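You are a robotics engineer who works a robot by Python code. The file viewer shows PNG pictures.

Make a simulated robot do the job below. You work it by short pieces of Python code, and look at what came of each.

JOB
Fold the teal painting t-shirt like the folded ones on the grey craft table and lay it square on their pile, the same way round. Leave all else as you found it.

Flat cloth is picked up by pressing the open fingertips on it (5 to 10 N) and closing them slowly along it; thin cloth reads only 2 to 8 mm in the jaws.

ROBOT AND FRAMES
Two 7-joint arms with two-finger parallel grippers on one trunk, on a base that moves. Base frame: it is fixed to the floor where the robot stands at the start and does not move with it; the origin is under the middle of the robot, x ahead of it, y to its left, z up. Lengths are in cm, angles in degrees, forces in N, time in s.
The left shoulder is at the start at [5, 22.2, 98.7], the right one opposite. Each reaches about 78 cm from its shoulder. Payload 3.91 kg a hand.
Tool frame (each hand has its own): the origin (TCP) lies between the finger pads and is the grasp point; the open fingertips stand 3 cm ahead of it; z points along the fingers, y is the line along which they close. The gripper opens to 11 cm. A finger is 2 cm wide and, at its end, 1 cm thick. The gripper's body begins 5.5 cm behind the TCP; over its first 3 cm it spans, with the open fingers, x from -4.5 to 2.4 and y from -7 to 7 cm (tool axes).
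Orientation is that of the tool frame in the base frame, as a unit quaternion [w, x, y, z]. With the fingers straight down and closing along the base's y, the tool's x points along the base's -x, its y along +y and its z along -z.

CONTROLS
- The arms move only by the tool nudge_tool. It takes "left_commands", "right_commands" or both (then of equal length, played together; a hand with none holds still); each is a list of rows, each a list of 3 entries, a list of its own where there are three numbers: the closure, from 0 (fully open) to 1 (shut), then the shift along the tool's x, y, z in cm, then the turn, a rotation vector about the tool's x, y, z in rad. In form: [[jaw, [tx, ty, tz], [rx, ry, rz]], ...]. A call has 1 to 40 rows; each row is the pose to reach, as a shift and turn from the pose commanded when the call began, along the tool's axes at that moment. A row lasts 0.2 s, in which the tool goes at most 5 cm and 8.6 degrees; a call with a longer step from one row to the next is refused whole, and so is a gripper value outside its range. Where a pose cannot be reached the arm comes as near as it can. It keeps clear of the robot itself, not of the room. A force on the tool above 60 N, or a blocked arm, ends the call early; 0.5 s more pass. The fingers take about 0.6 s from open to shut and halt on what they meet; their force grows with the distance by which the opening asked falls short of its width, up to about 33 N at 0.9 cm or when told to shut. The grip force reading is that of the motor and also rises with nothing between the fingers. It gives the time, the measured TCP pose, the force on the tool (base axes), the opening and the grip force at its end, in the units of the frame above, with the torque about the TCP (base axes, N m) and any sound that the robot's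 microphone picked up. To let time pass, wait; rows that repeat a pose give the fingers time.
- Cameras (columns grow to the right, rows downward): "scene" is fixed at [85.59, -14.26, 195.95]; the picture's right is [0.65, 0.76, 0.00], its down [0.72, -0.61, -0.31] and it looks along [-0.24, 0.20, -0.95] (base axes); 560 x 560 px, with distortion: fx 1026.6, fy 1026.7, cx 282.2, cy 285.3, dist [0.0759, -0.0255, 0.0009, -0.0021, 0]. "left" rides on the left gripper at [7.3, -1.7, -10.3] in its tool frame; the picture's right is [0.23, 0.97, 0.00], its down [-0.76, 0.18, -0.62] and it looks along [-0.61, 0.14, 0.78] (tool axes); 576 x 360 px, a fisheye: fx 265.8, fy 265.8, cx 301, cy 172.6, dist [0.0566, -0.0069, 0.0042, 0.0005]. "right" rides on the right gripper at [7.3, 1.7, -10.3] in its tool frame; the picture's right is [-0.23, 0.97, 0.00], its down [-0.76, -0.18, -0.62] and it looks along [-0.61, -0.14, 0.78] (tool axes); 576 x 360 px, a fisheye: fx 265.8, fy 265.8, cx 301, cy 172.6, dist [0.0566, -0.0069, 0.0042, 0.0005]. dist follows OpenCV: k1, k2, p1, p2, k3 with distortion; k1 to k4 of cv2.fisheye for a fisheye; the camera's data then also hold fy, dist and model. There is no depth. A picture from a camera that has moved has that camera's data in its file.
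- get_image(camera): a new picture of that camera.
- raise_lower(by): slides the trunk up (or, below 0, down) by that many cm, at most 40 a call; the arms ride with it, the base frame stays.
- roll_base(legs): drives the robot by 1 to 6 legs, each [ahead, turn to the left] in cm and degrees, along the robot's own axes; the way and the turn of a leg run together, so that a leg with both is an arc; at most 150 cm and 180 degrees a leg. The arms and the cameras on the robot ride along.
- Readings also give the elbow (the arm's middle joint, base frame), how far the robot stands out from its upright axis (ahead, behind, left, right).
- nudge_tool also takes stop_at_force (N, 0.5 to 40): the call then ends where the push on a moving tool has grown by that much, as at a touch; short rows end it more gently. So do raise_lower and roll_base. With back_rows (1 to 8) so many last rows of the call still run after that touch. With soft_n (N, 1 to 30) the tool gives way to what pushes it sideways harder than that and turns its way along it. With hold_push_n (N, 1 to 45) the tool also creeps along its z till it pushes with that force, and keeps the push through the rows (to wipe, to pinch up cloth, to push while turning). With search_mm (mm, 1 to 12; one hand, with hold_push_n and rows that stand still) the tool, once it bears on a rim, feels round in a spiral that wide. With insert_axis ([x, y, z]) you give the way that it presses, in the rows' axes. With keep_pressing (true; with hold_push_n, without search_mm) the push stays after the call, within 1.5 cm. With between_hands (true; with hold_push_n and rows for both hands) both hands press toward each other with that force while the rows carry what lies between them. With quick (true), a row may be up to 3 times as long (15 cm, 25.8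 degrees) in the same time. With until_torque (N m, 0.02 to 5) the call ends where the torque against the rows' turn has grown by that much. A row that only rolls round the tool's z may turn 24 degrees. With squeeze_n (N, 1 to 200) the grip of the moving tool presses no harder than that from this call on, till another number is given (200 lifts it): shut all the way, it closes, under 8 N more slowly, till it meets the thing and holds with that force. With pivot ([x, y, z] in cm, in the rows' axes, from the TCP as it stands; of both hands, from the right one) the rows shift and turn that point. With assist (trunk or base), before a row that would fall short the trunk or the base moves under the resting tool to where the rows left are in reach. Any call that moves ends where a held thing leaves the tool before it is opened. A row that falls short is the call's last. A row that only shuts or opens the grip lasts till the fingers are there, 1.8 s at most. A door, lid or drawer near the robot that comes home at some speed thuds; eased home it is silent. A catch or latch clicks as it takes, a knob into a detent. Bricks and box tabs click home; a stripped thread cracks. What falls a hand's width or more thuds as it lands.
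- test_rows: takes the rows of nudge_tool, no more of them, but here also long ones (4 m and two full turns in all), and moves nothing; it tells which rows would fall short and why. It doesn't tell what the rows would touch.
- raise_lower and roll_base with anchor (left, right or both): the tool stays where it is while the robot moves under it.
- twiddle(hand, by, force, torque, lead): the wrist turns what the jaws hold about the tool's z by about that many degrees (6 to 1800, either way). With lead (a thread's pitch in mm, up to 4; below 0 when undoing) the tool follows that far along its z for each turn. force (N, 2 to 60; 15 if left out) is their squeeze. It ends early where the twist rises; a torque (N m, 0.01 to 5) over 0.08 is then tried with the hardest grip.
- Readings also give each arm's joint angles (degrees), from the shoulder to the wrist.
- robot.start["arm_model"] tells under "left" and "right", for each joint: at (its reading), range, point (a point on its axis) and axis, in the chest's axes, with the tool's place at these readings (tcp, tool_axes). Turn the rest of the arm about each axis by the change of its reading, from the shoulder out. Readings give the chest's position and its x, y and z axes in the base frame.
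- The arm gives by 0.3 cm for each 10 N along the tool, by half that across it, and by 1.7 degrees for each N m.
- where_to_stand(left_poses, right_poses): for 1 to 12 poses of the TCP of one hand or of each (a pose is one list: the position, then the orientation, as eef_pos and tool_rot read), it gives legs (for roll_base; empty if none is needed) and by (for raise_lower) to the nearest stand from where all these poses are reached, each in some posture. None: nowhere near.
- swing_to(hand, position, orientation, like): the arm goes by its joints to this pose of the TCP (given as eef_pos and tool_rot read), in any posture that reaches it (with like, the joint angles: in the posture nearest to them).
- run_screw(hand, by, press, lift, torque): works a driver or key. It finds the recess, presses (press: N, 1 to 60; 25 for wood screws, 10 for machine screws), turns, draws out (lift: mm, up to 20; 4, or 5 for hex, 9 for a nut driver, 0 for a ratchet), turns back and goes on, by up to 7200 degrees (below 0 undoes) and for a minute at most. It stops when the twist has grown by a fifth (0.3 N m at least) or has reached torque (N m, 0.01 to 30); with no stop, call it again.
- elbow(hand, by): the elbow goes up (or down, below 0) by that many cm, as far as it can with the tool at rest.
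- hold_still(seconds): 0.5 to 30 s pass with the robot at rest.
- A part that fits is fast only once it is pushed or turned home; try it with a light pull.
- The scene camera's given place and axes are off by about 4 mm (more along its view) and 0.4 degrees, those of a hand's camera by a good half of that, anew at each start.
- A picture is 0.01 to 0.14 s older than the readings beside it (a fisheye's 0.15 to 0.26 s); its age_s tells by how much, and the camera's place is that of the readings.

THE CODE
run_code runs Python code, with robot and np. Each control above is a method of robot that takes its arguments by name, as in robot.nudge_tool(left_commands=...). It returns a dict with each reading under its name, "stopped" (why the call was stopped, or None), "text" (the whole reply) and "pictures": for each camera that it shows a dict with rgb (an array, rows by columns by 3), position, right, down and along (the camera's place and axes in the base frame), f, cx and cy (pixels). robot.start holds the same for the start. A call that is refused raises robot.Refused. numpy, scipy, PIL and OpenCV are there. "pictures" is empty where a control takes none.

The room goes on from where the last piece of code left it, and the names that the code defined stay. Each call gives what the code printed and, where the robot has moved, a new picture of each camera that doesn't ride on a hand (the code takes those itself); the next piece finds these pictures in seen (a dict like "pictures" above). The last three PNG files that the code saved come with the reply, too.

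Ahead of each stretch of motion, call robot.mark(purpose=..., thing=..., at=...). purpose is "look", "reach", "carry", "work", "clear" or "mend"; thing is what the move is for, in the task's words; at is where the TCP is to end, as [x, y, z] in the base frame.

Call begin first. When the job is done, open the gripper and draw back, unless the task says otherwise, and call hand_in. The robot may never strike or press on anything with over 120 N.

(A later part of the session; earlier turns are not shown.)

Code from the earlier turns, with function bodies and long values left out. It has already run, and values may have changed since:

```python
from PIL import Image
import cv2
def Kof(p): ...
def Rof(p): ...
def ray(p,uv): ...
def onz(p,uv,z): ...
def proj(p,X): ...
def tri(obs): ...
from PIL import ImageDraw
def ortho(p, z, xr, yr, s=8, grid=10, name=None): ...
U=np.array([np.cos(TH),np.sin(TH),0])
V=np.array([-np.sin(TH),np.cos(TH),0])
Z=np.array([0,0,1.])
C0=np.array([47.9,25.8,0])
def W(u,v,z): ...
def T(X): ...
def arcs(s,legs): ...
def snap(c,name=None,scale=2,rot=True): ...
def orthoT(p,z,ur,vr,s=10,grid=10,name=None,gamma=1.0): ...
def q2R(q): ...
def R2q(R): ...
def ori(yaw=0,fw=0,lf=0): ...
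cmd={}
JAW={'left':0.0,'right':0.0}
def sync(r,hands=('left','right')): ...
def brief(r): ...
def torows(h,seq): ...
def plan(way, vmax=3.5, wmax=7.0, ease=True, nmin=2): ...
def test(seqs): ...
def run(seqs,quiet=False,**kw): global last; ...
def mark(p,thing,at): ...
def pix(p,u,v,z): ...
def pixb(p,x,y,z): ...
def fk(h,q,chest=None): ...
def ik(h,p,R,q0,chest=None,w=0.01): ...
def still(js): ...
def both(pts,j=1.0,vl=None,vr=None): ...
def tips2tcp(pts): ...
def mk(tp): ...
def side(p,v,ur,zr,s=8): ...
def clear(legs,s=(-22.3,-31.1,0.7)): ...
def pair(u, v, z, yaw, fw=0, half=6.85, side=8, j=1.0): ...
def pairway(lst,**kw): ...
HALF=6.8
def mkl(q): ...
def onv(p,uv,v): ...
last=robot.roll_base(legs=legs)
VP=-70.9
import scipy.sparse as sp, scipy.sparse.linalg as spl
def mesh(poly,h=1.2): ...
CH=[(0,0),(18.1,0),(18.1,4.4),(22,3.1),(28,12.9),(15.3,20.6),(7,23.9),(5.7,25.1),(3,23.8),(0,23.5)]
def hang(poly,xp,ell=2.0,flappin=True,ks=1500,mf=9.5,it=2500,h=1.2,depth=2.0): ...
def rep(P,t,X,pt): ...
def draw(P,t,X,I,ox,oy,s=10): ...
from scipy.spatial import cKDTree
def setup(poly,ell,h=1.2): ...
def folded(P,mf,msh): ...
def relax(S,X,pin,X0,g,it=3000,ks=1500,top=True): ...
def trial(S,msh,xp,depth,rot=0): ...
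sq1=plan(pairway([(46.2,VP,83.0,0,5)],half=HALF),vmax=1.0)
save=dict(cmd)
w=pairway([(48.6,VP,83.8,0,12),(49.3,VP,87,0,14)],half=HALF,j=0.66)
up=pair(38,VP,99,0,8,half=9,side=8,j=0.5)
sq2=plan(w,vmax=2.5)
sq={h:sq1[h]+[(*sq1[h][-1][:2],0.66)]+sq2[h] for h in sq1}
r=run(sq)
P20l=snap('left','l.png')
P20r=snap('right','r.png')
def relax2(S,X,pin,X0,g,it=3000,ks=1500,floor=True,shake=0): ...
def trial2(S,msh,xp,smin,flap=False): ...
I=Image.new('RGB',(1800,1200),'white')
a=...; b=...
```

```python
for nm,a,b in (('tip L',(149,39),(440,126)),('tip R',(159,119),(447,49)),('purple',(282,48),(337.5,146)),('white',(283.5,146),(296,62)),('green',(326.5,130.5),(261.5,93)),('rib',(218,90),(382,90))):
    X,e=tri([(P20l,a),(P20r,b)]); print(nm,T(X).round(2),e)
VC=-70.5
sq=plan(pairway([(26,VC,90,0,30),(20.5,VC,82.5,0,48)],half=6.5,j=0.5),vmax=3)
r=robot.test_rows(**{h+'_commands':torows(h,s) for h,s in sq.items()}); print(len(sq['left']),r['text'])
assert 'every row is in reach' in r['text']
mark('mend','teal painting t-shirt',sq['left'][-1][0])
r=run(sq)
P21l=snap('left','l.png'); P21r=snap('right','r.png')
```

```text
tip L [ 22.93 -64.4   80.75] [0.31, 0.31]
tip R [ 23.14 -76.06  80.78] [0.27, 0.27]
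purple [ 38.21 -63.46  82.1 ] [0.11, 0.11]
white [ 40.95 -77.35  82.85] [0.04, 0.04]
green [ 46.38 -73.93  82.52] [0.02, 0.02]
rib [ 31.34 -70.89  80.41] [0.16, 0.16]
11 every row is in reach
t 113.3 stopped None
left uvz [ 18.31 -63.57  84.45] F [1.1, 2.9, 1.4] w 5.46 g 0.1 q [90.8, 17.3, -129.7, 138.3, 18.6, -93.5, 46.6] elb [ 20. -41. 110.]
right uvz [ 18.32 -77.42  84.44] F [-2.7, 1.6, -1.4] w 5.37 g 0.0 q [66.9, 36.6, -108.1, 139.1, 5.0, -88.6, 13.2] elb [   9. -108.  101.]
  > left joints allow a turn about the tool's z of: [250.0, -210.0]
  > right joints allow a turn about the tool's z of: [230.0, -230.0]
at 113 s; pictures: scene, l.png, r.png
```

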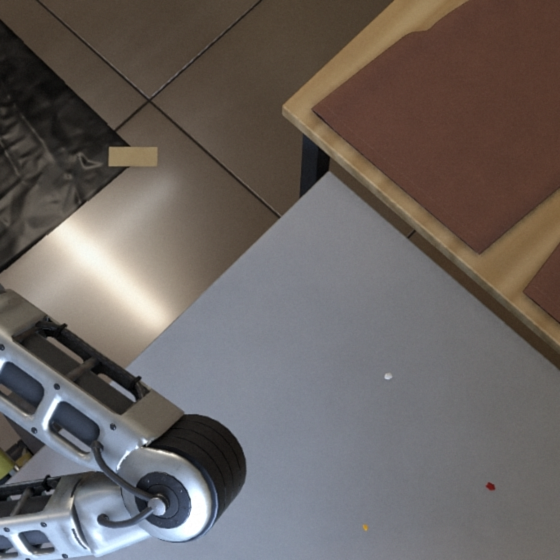

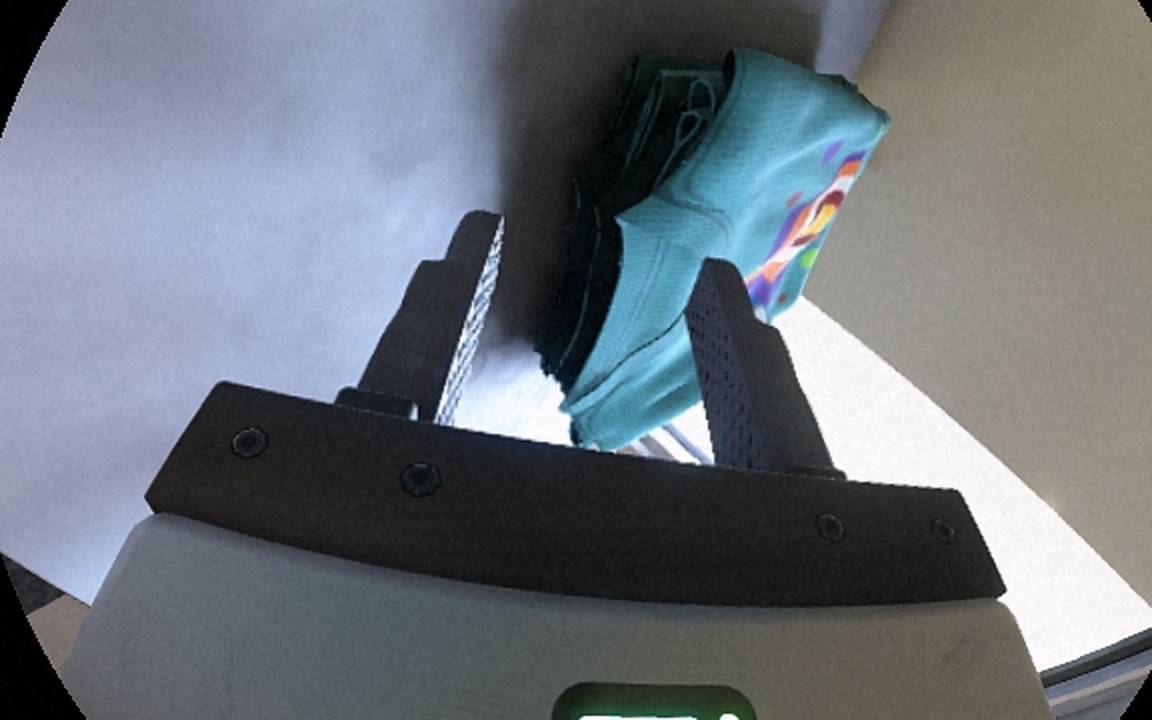

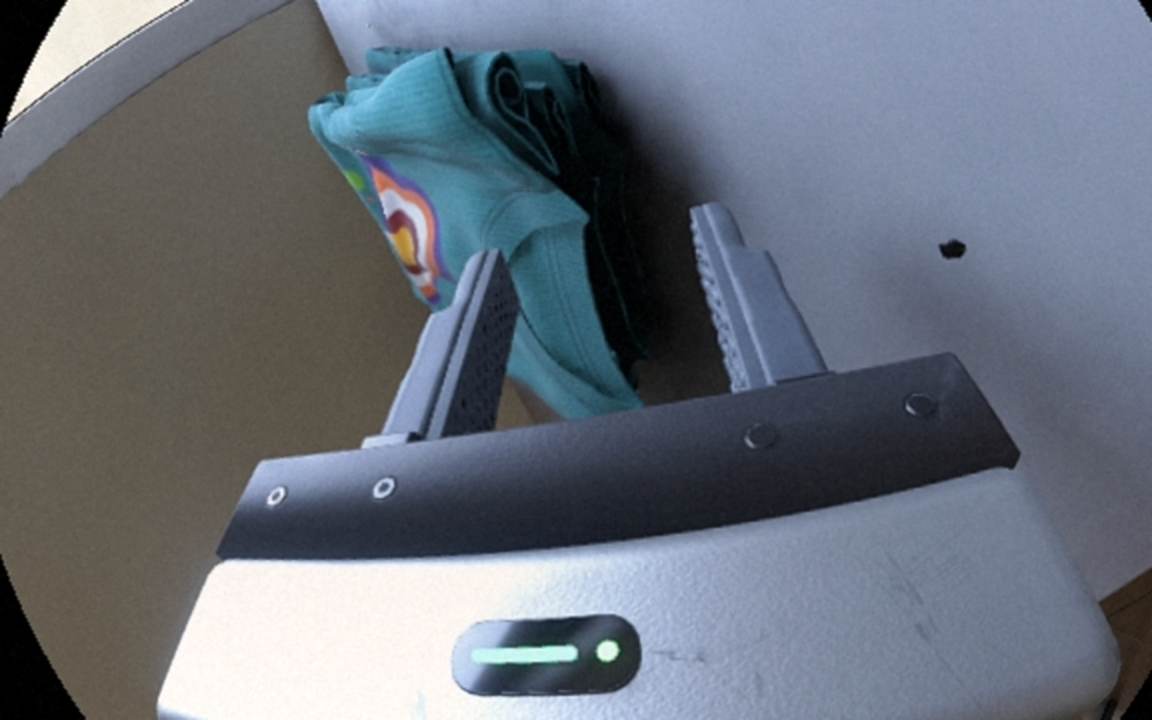

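```python
def avg(c,n=4):
    ps=[snap(c) for _ in range(n)]; p=dict(ps[-1]); p['rgb']=np.mean([q['rgb'].astype(float) for q in ps],0).astype(np.uint8); return p
def front(p,u,vr,zr,s=40,gamma=0.5):
    vs=np.arange(vr[1],vr[0],-1/s); zs=np.arange(zr[1],zr[0],-1/s); Vv,Zz=np.meshgrid(vs,zs)
    uv=proj(p,C0+u*U+Vv.reshape(-1,1)*V+Zz.reshape(-1,1)*Z).astype(np.float32)
    im=cv2.remap(np.ascontiguousarray(p['rgb']),uv[:,0].reshape(Vv.shape),uv[:,1].reshape(Vv.shape),cv2.INTER_CUBIC)
    I=Image.fromarray((255*(im/255.)**gamma).astype(np.uint8)); d=ImageDraw.Draw(I,'RGBA')
    for v in range(int(vr[0]),int(vr[1]),2): d.line([((vr[1]-v)*s,0),((vr[1]-v)*s,I.size[1])],fill=(255,255,0,40)); d.text(((vr[1]-v)*s+2,2),'%d'%v,fill=(255,0,0))
    for z in range(int(zr[0]),int(zr[1]),2): d.line([(0,(zr[1]-z)*s),(I.size[0],(zr[1]-z)*s)],fill=(255,255,0,40)); d.text((2,(zr[1]-z)*s),'z%d'%z,fill=(255,0,0))
    return I
P21l=avg('left'); P21r=avg('right')
I=Image.new('RGB',(1440,1260)); I.paste(front(P21l,25.5,(-86,-54),(74,88),45),(0,0)); I.paste(front(P21r,25.5,(-86,-54),(74,88),45),(0,630)); I.save('c1.png')
print(T(P21l['position']),T(P21r['position']))
```

```text
[ 10.30477447 -54.73409653  89.37      ] [ 10.31355125 -86.05985627  89.21      ]
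at 113 s; pictures: c1.png
```

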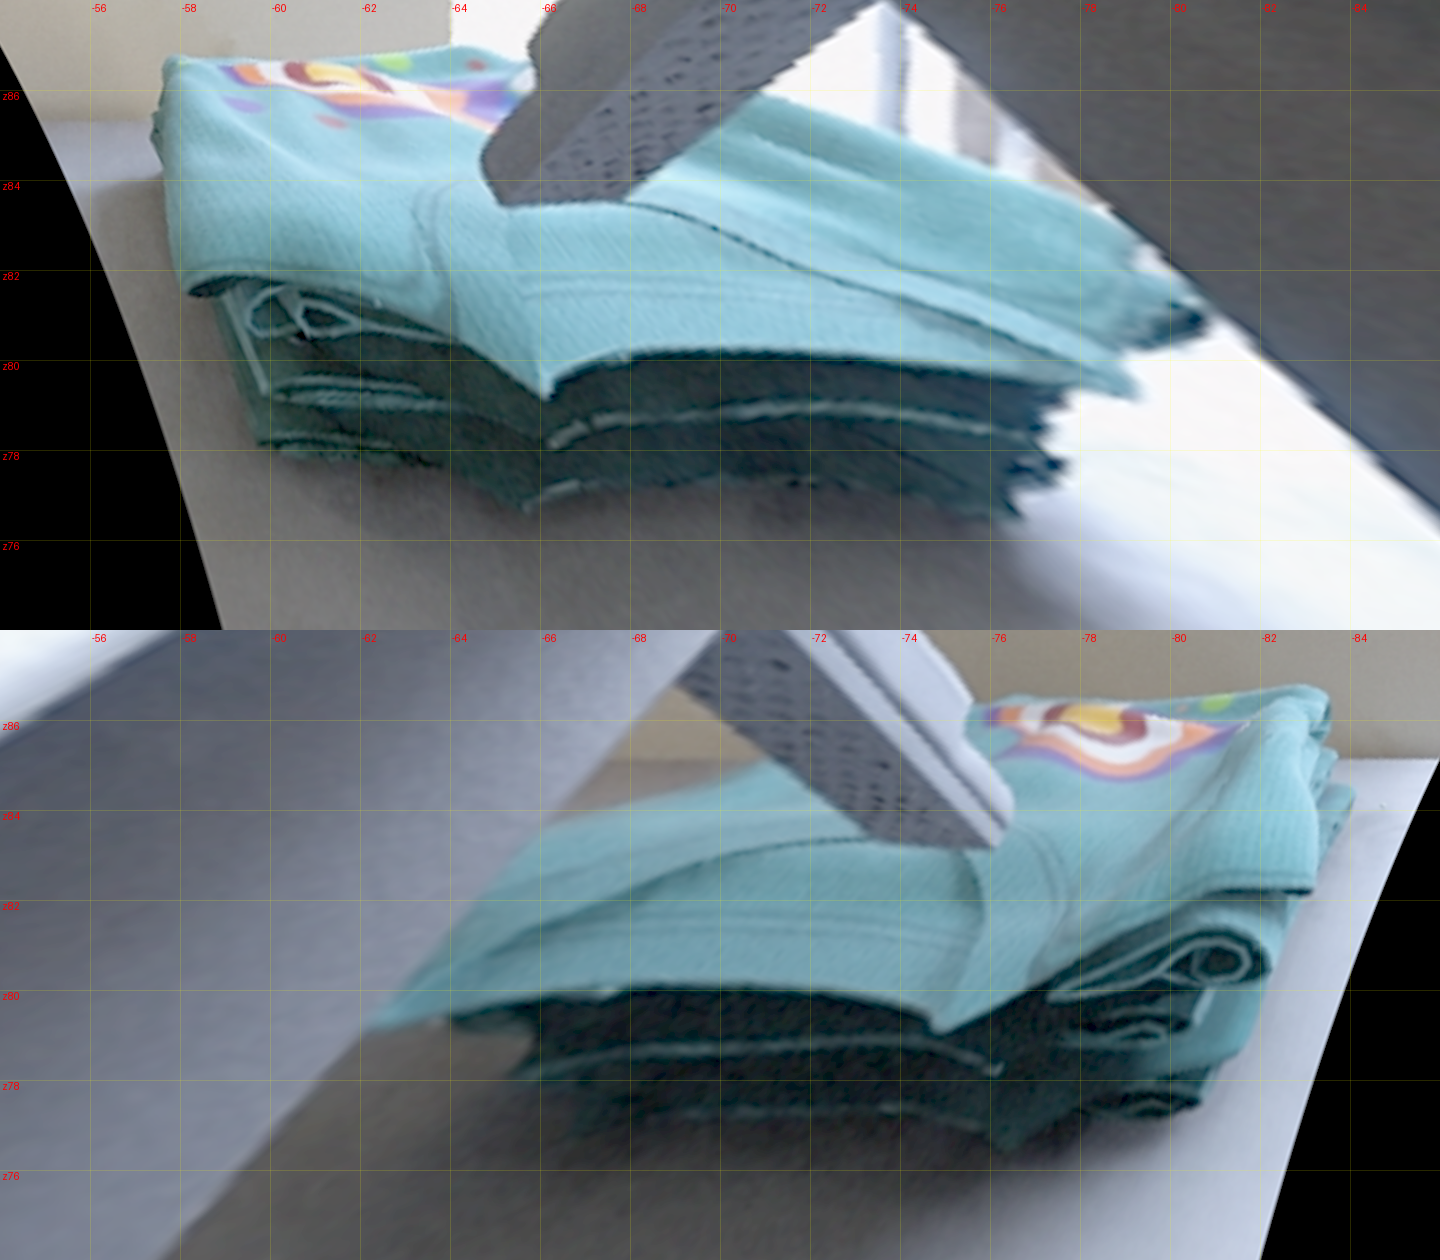

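```python
X,e=tri([(P21l,(307.5,108)),(P20l,(149,39)),(P20r,(440,126))]); print(T(X).round(2),e); ct=T(X)
def tipspose(u,v,z,R,j): return (W(u,v,z)-3*R.apply([0,0,1]),R,j)
Rr=ori(90,62,0)
way={'left':[tipspose(19,-54,88,ori(-65,38,-8),0.5),tipspose(20,-47,93,ori(-25,25,-10),0.5),tipspose(21,-46,94,ori(-5,20,-10),0.5)],
     'right':[tipspose(20,-73,82,ori(90,55,4),0.6),tipspose(20.8,ct[1],80.7,Rr,0.67),tipspose(22.3,ct[1],80.6,Rr,0.67)]}
sq=plan(way,vmax=2.5)
r=robot.test_rows(**{h+'_commands':torows(h,s) for h,s in sq.items()}); print(len(sq['left']),r['text'])
assert 'every row is in reach' in r['text']
mark('mend','teal painting t-shirt',sq['right'][-1][0])
r=run(sq)
P22l=snap('left','l.png'); P22r=snap('right','r.png')
```

```text
[ 23.   -64.34  80.81] [0.13, 0.35, 0.29]
16 left hand would fall short: row 3, 4, 5, 6, 7, 8, 9, 10, 11, 12, 13, 14, 15, 16 (row 3: joint 4 at its end (1 is at the shoulder); short by 2.6 cm and 6.0 degrees; another posture of the arm reaches the last pose; with assist the robot looks for a place from which the rows are in reach)
right hand would fall short: row 15, 16 (row 15: the arm would meet the other arm; short by 0.5 cm and 0.0 degrees; the last pose is in reach with the trunk moved by 10.0 cm; with assist the robot looks for a place from which the rows are in reach)
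Traceback (most recent call last):
  File "code52", line 9, in <module>
    assert 'every row is in reach' in r['text']
           ^^^^^^^^^^^^^^^^^^^^^^^^^^^^^^^^^^^^
AssertionError
at 113 s; pictures: scene
```

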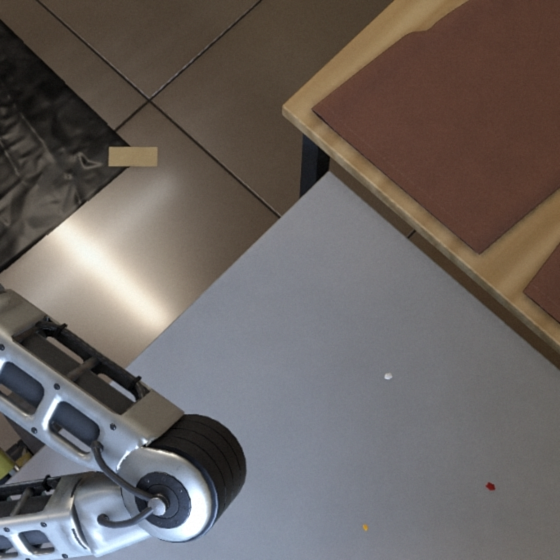

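```python
way={'left':[tipspose(24,-55,89,ori(-70,28,-8),0.5),tipspose(27,-48,92,ori(-30,10,-8),0.5),tipspose(28,-47,92,ori(-5,3,-8),0.5)],
     'right':[tipspose(20,-73,82,ori(90,55,4),0.6),tipspose(20.8,ct[1],80.7,Rr,0.67),tipspose(22.3,ct[1],80.6,Rr,0.67)]}
sq=plan(way,vmax=2.5)
r=robot.test_rows(**{h+'_commands':torows(h,s) for h,s in sq.items()}); print(len(sq['left']),r['text'])
assert 'every row is in reach' in r['text']
mark('mend','teal painting t-shirt',sq['right'][-1][0])
r=run(sq)
P22l=snap('left','l.png'); P22r=snap('right','r.png')
```

```text
17 every row is in reach
t 117.2 stopped None
left uvz [ 27.83 -46.56  94.99] F [-1.3, 1.9, -1.4] w 5.46 g 0.0 q [113.7, 59.7, -114.3, 111.3, 102.5, -74.3, 47.0] elb [  8. -22. 117.]
right uvz [ 19.71 -64.36  82.01] F [-5.6, 0.6, -2.4] w 3.57 g 0.1 q [58.1, 1.7, -110.1, 111.0, -5.6, -107.7, 16.4] elb [ 13. -91.  95.]
  > left joints allow a turn about the tool's z of: [220.0, -130.0]
  > right joints allow a turn about the tool's z of: [170.0, -230.0]
at 117 s; pictures: scene, l.png, r.png
```

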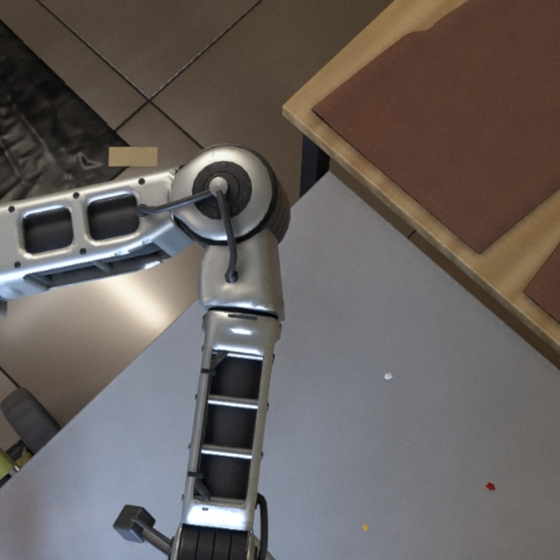

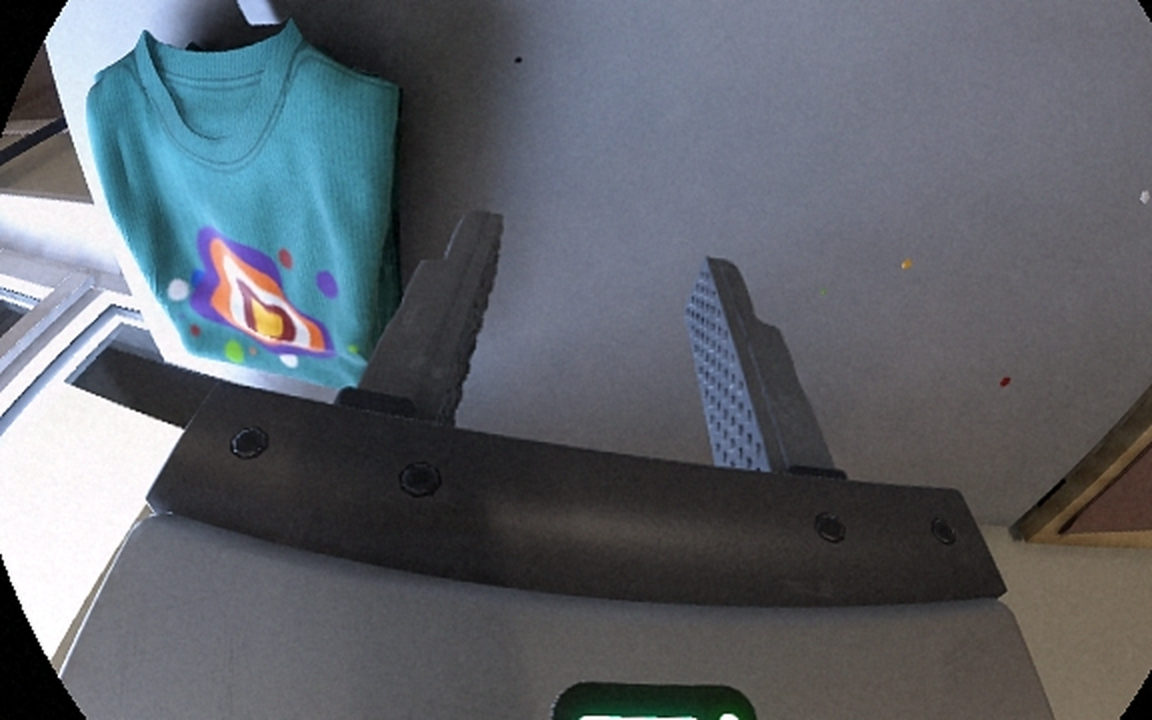

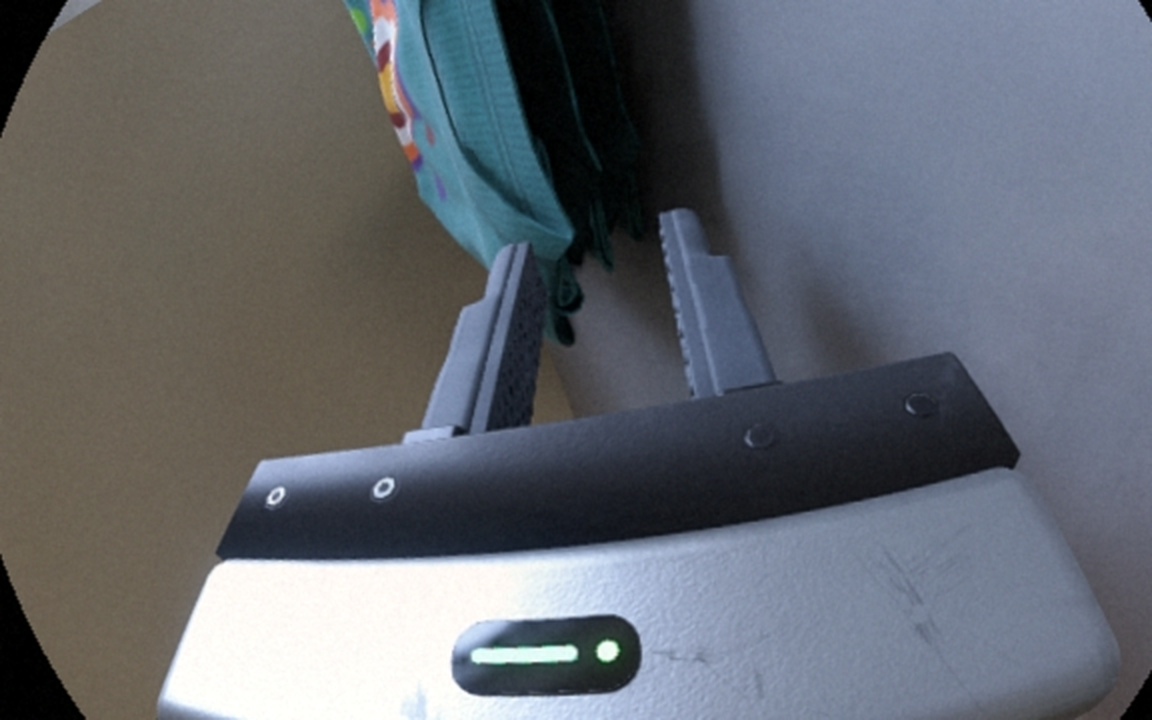

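```python
vv=ct[1]+0.3
sq=plan({'right':[tipspose(25.4,vv,81.5,Rr,0.67)]},vmax=1.2)
sq['right'].append((*sq['right'][-1][:2],1.0))
mark('mend','teal painting t-shirt',sq['right'][-1][0])
r=run(sq)
P23l=snap('left','l.png'); P23r=snap('right','r.png')
```

```text
t 119.0 stopped None
left uvz [ 27.83 -46.56  94.99] F [-1.4, 1.8, -1.5] w 5.46 g 0.0 q [113.7, 59.7, -114.3, 111.3, 102.5, -74.3, 46.9] elb [  8. -22. 117.]
right uvz [ 22.78 -64.03  82.96] F [-3.3, 0.8, -4.9] w 0.2 g 33.1 q [60.3, 2.5, -106.8, 108.1, -3.3, -103.3, 14.1] elb [ 13. -92.  96.]
  > right joints allow a turn about the tool's z of: [170.0, -230.0]
at 119 s; pictures: scene, l.png, r.png
```

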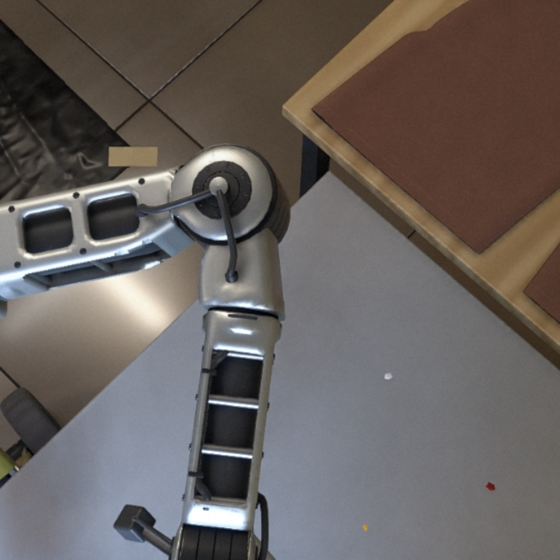

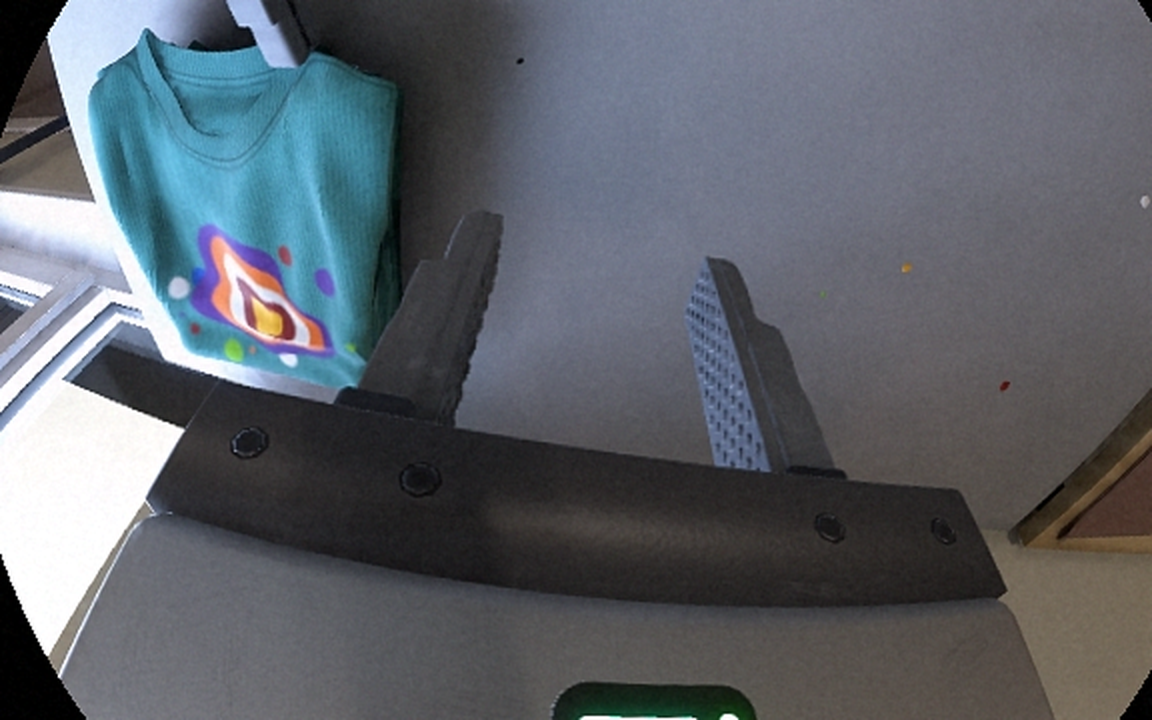

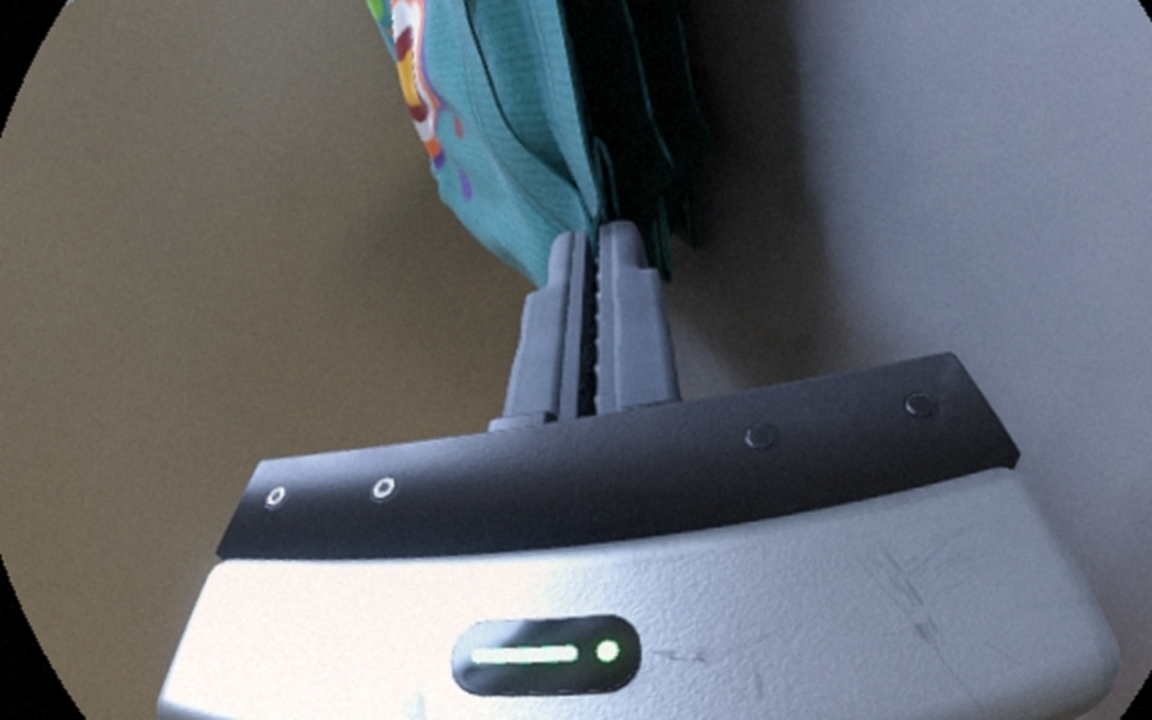

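```python
sq=plan({'right':[tipspose(28.5,-66,90,ori(90,55,3),1),tipspose(38,-76,99,ori(90,35,15),1)]},vmax=2.0)
r=robot.test_rows(right_commands=torows('right',sq['right'])); print(r['text'])
assert 'every row is in reach' in r['text']
mark('mend','teal painting t-shirt',sq['right'][-1][0])
r=run(sq)
P24l=snap('left','l.png'); P24r=snap('right','r.png')
```

```text
every row is in reach
t 122.8 stopped None
left uvz [ 27.83 -46.56  94.98] F [-1.8, 2.0, -1.9] w 5.46 g 0.0 q [113.8, 59.7, -114.2, 111.3, 102.6, -74.4, 46.9] elb [  8. -22. 117.]
right uvz [ 36.35 -76.66 101.42] F [-1.3, 2.8, -2.3] w 0.2 g 33.2 q [75.3, 27.7, -61.7, 103.9, 55.0, -86.0, -22.5] elb [  13. -104.  105.]
  > right joints allow a turn about the tool's z of: [240.0, -160.0]
at 123 s; pictures: scene, l.png, r.png
```

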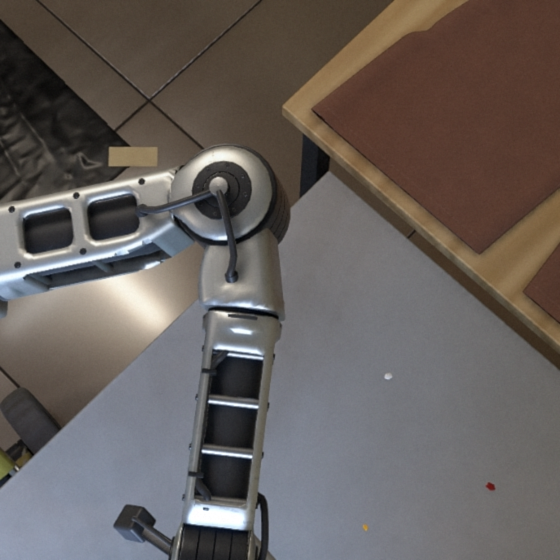

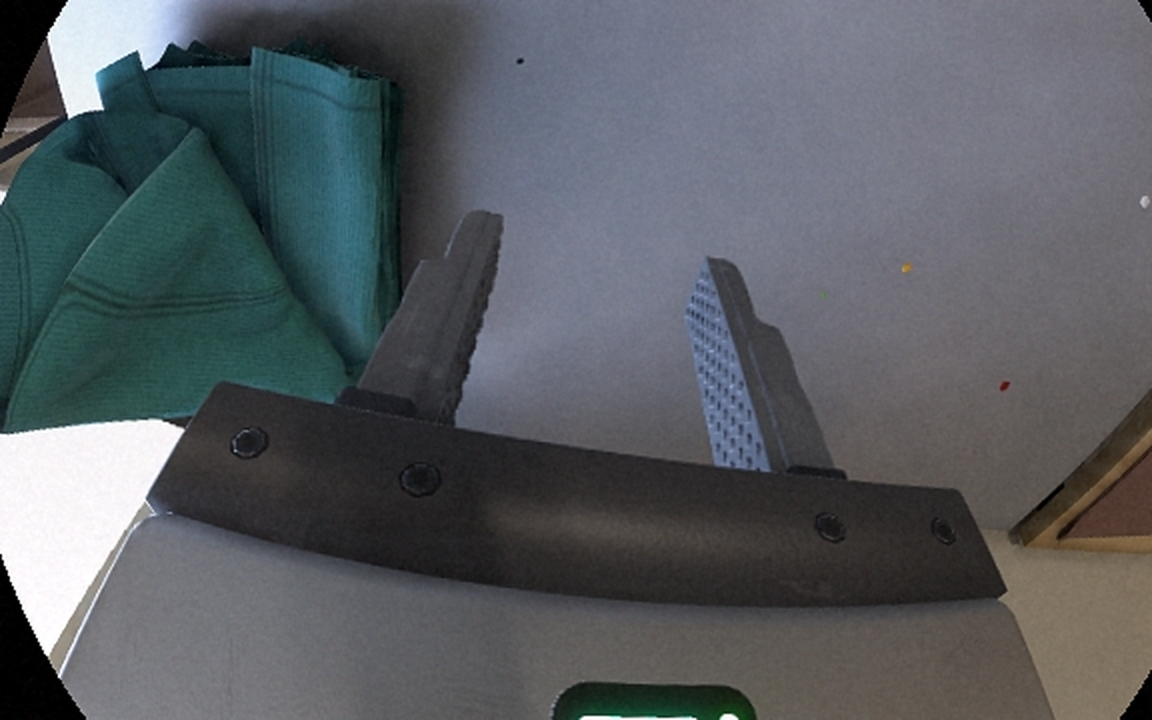

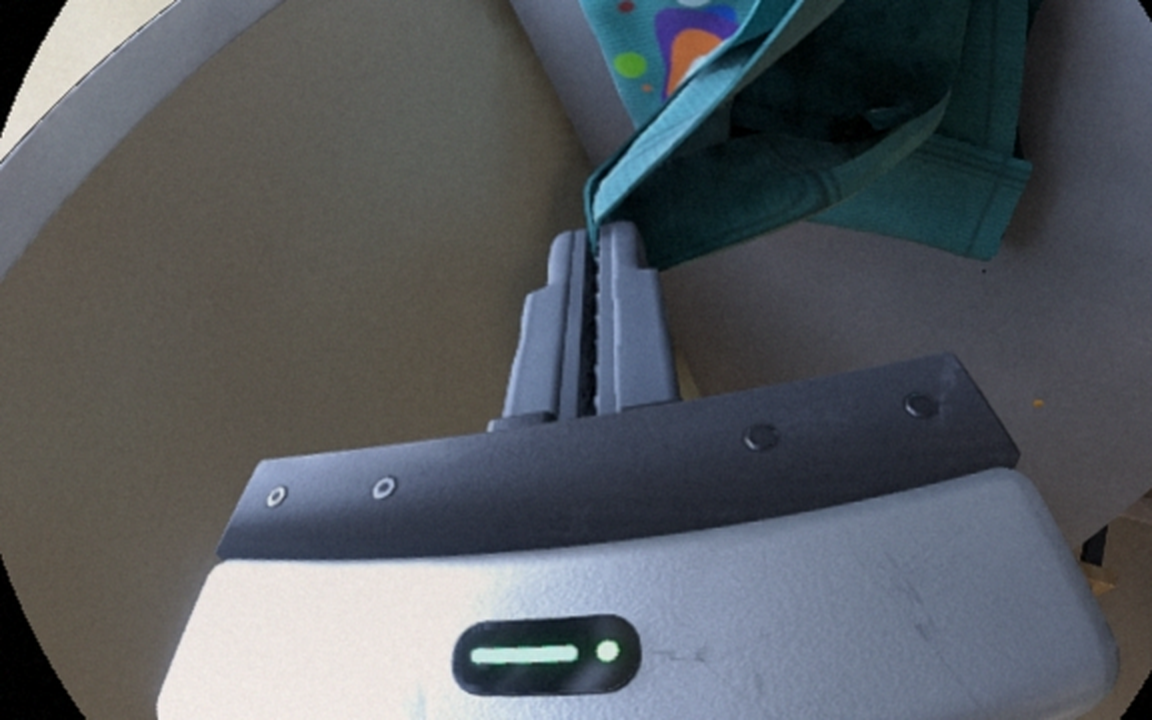

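```python
for nm,a,b in (('flap corner',(126,23.5),(515,82)),('fold corner',(190,40),(497,129.5)),('sleeve tip',(97,64),(474,46))):
    X,e=tri([(P24l,a),(P24r,b)]); print(nm,T(X).round(2),e)
a=orthoT(P24l,80.2,(15,55),(-90,-50),s=18,grid=5,gamma=0.6); b=orthoT(P24r,80.2,(15,55),(-90,-50),s=18,grid=5,gamma=0.6)
I=Image.new('RGB',(1440,720)); I.paste(a,(0,0)); I.paste(b,(720,0)); I.save('o.png')
```

```text
flap corner [ 25.44 -67.82  81.06] [0.18, 0.18]
fold corner [ 26.68 -60.09  80.65] [0.24, 0.24]
sleeve tip [ 29.87 -72.19  82.38] [0.2, 0.2]
at 123 s; pictures: o.png
```

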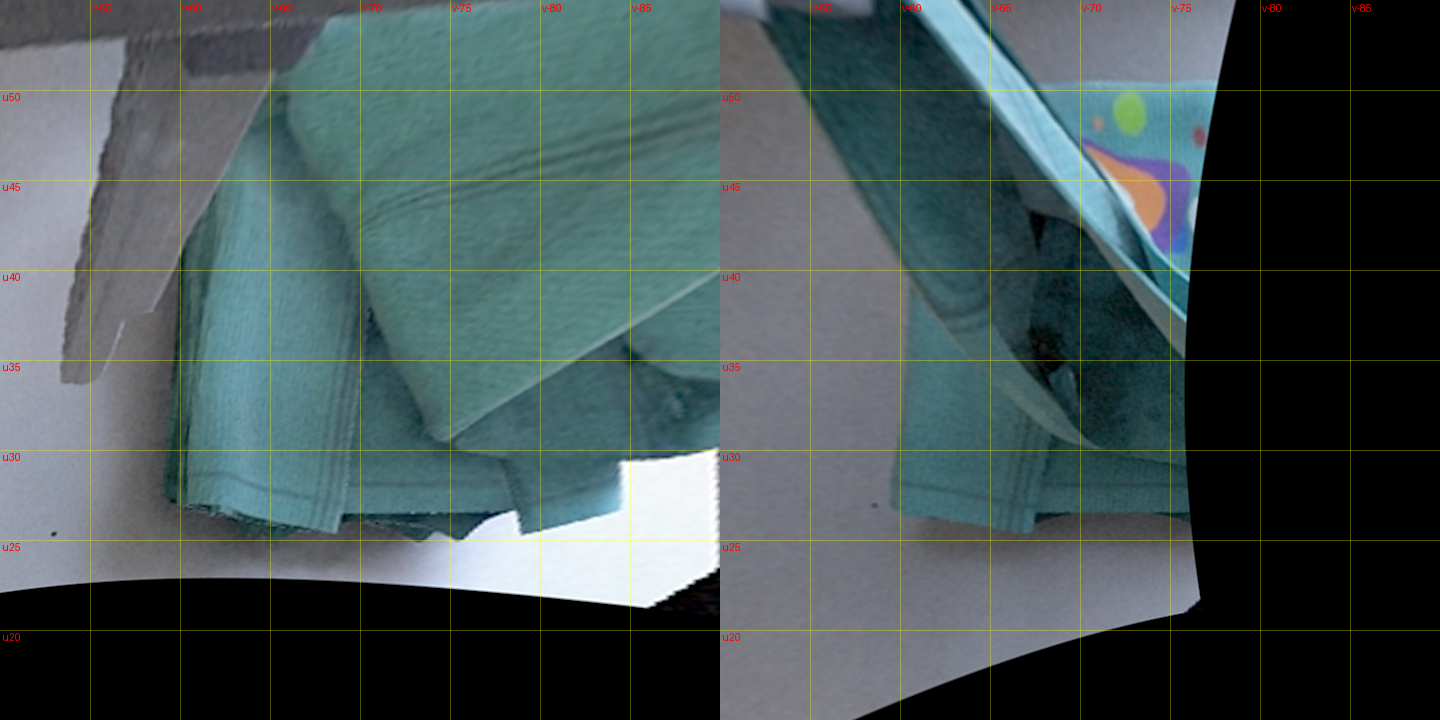

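```python
Rl=ori(0,0,0)
sq=plan({'left':[tipspose(28.7,-60,87,ori(0,0,-2),0.58),tipspose(28.7,-63.8,83.5,Rl,0.58),tipspose(28.7,-63.8,80.9,Rl,0.58)]},vmax=2.8)
r=robot.test_rows(left_commands=torows('left',sq['left'])); print(r['text'])
assert 'every row is in reach' in r['text']
mark('mend','teal painting t-shirt',sq['left'][-1][0])
r=run(sq,quiet=True); print(r['stopped'],r['left_ft_force'])
r=run({'left':[(*cmd['left'],0.58)]*14},hold_push_n=6,keep_pressing=True)
P25l=snap('left','l.png'); P25r=snap('right','r.png')
```

```text
every row is in reach
None [-0.7, 2.7, 1.2]
t 128.6 stopped None
left uvz [ 28.72 -63.81  83.52] F [-1.5, 2.5, 5.5] w 4.62 g 0.0 q [98.3, 20.6, -117.6, 93.9, 97.0, -65.0, 73.6] elb [ 20. -39. 114.]
right uvz [ 36.25 -76.67 101.41] F [-0.6, 2.7, -1.8] w 0.2 g 33.0 q [75.2, 27.7, -61.8, 104.0, 54.8, -86.0, -22.4] elb [  13. -104.  105.]
  > left joints allow a turn about the tool's z of: [240.0, -100.0]
at 129 s; pictures: scene, l.png, r.png
```

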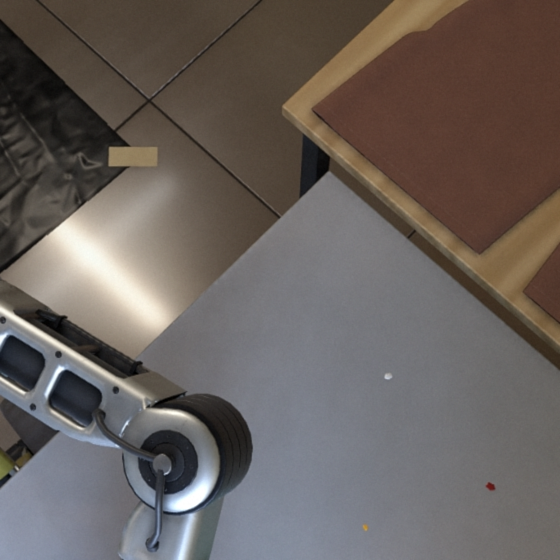

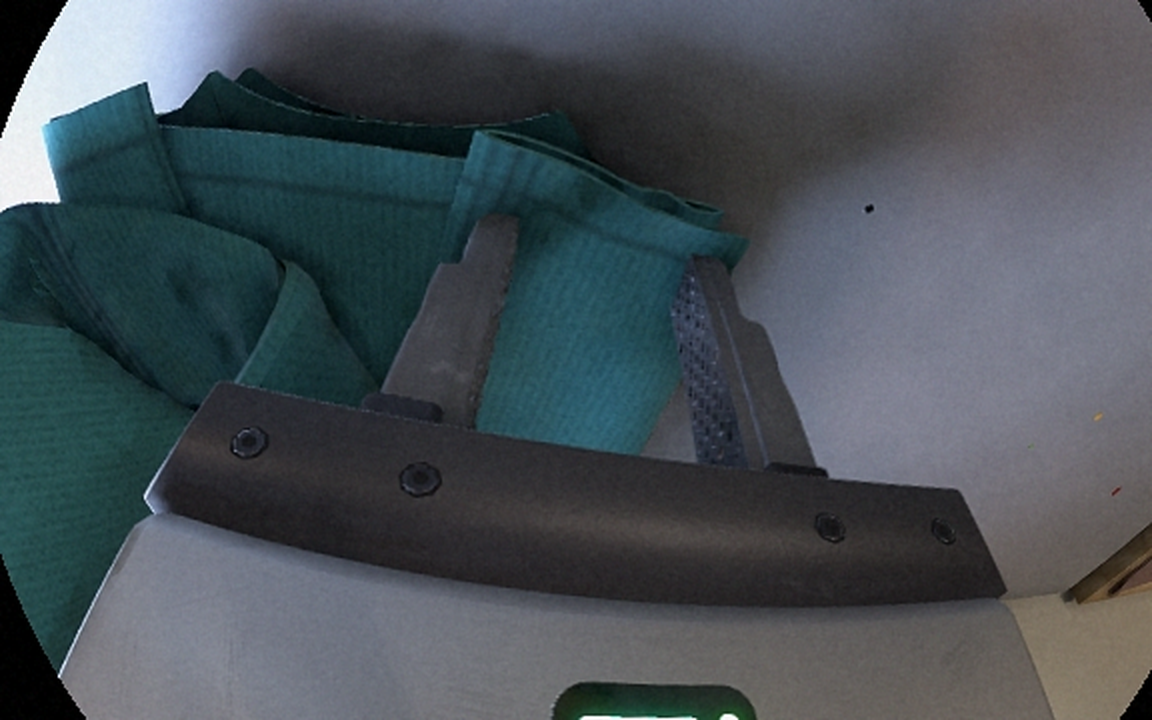

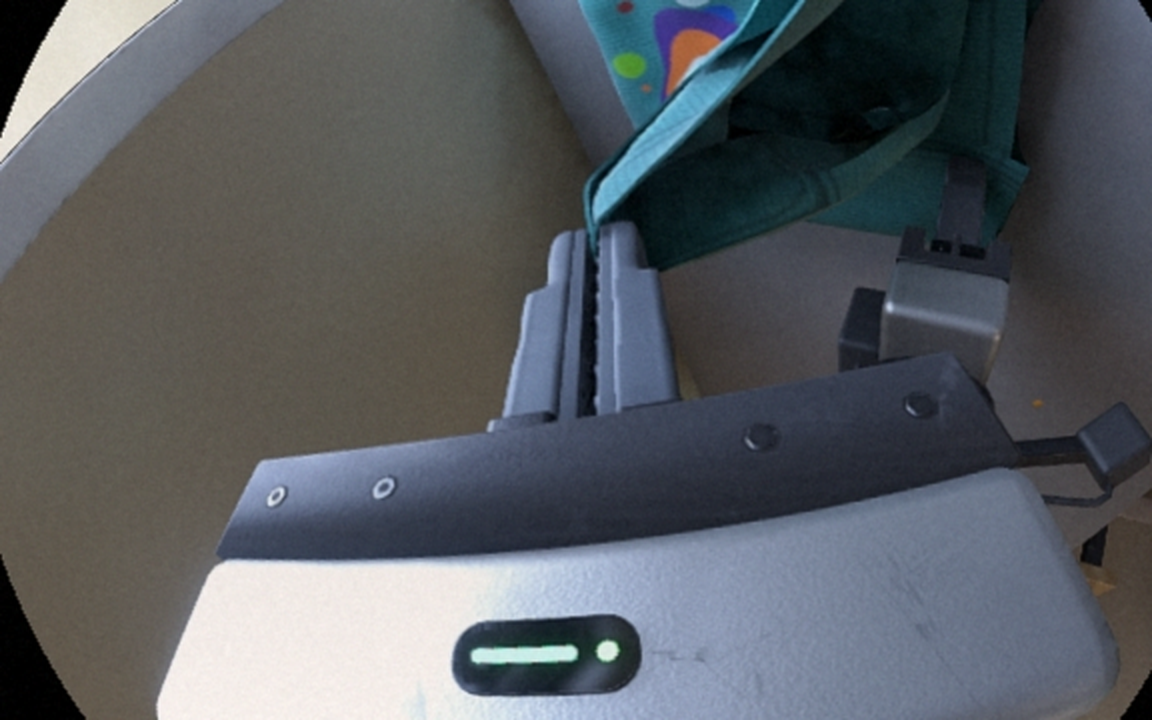

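```python
r=run({'left':[(*cmd['left'],j) for j in (0.68,0.79,1.0)]},hold_push_n=6)
sync(last,['left'])
r=run(plan({'left':[tipspose(28.7,-62.5,86,Rl,1)]},vmax=2))
P26l=snap('left','l.png'); P26r=snap('right','r.png')
```

```text
t 130.6 stopped None
left uvz [ 28.72 -63.82  83.53] F [0.1, 0.7, 5.8] w 0.32 g 32.7 q [98.3, 20.6, -117.6, 94.1, 96.6, -65.0, 73.7] elb [ 20. -39. 114.]
right uvz [ 36.26 -76.67 101.42] F [-0.7, 2.7, -1.7] w 0.2 g 33.5 q [75.2, 27.7, -61.8, 104.0, 54.8, -86.0, -22.4] elb [  13. -104.  105.]
  > left joints allow a turn about the tool's z of: [240.0, -100.0]
t 132.1 stopped None
left uvz [ 28.7  -62.44  88.79] F [1.6, 2.7, -0.4] w 0.32 g 32.9 q [103.7, 24.9, -114.1, 97.8, 100.4, -70.7, 72.6] elb [ 19. -37. 117.]
right uvz [ 36.29 -76.67 101.4 ] F [-0.7, 2.6, -0.5] w 0.2 g 33.2 q [75.3, 27.7, -61.8, 104.0, 54.8, -86.0, -22.4] elb [  13. -104.  105.]
  > left joints allow a turn about the tool's z of: [240.0, -100.0]
at 132 s; pictures: scene, l.png, r.png
```

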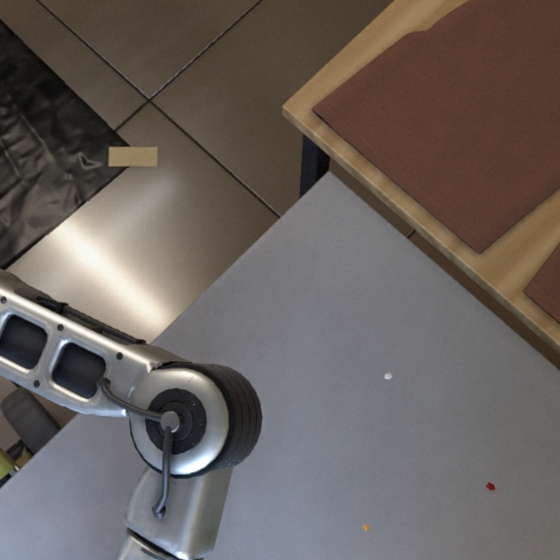

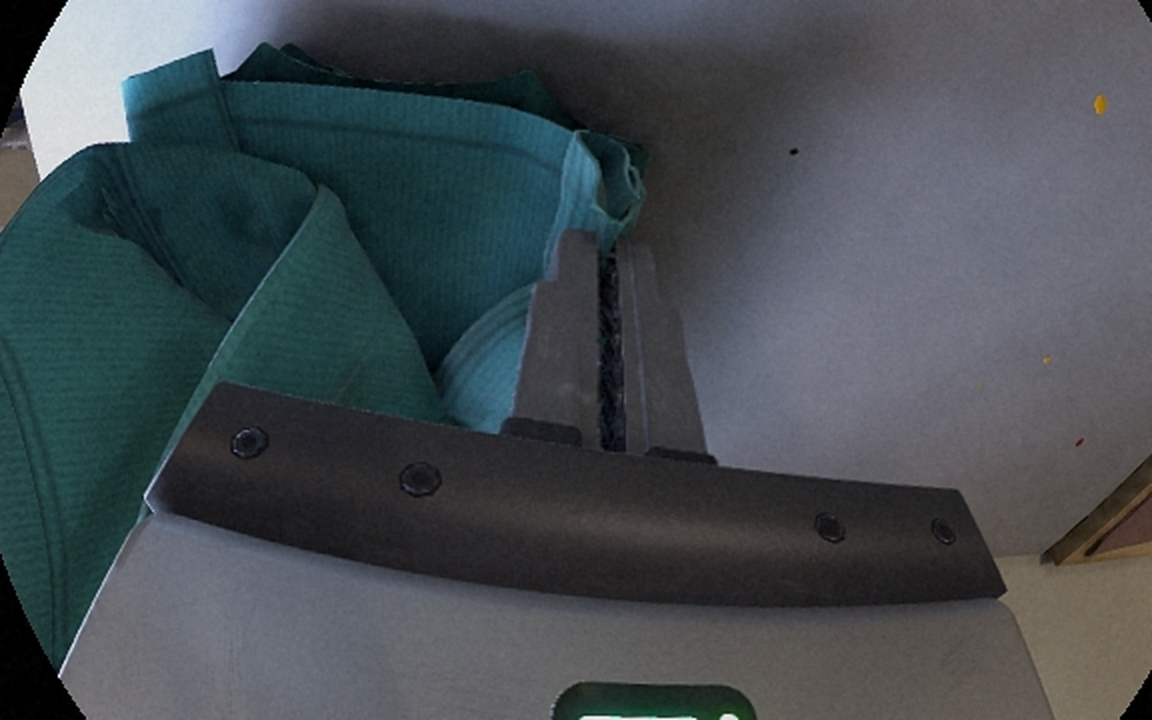

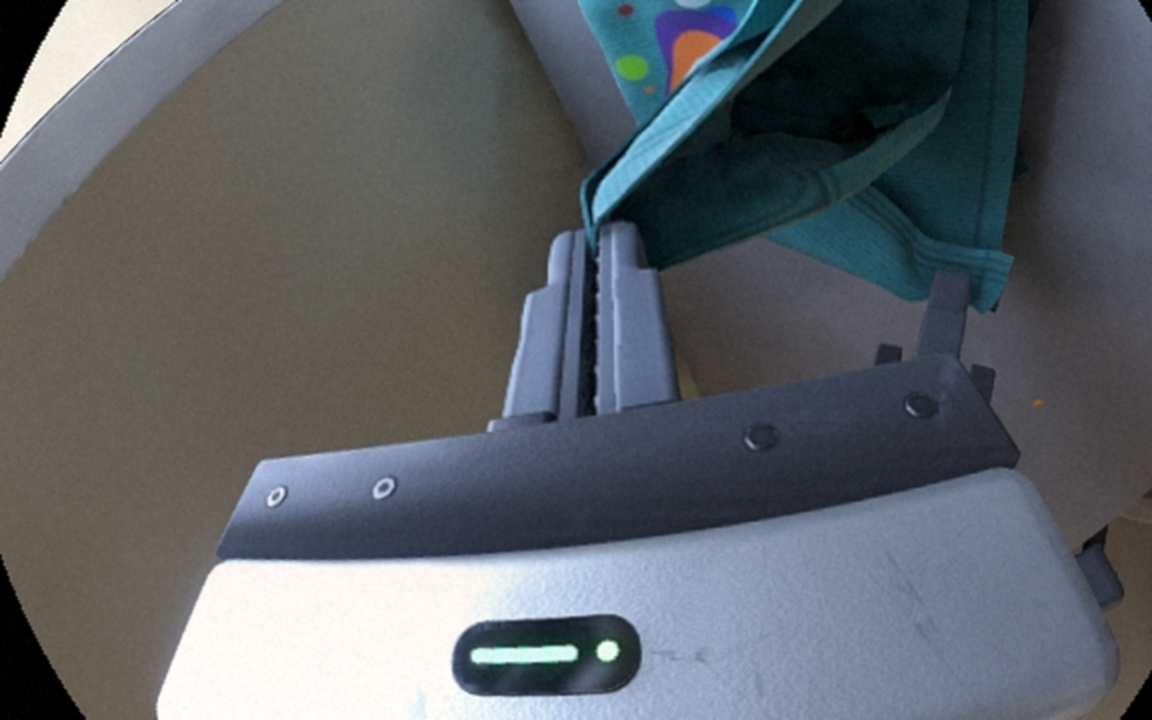

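```python
sync(last)
way={'left':[tipspose(32,-57,100,ori(-35,8,0),1),tipspose(31,-50,112,ori(-75,20,0),1),tipspose(19,-46.3,120,ori(-90,30,0),1)],
     'right':[tipspose(37,-80,106,ori(90,33,14),1),tipspose(32,-87,115,ori(90,31,12),1),tipspose(19,-89.3,120,ori(90,30,10),1)]}
sq=plan(way,vmax=2.2,wmax=6)
r=robot.test_rows(**{h+'_commands':torows(h,s) for h,s in sq.items()}); print(len(sq['left']),r['text'])
assert 'every row is in reach' in r['text']
mark('mend','teal painting t-shirt',sq['left'][-1][0])
r=run(sq)
P27l=snap('left','l.png'); P27r=snap('right','r.png')
```

```text
23 every row is in reach
t 137.3 stopped None
left uvz [ 17.66 -46.25 122.65] F [0.1, 2.6, -1.0] w 0.32 g 32.7 q [146.5, 60.1, -88.2, 119.5, 113.5, -106.3, -24.4] elb [  1. -22. 125.]
right uvz [ 17.53 -89.65 122.65] F [2.4, 2.7, -2.5] w 0.2 g 33.0 q [120.7, 54.4, -62.3, 116.0, 108.6, -105.8, -21.9] elb [   2. -115.  122.]
  > left joints allow a turn about the tool's z of: [150.0, -200.0]
  > right joints allow a turn about the tool's z of: [200.0, -150.0]
at 138 s; pictures: scene, l.png, r.png
```

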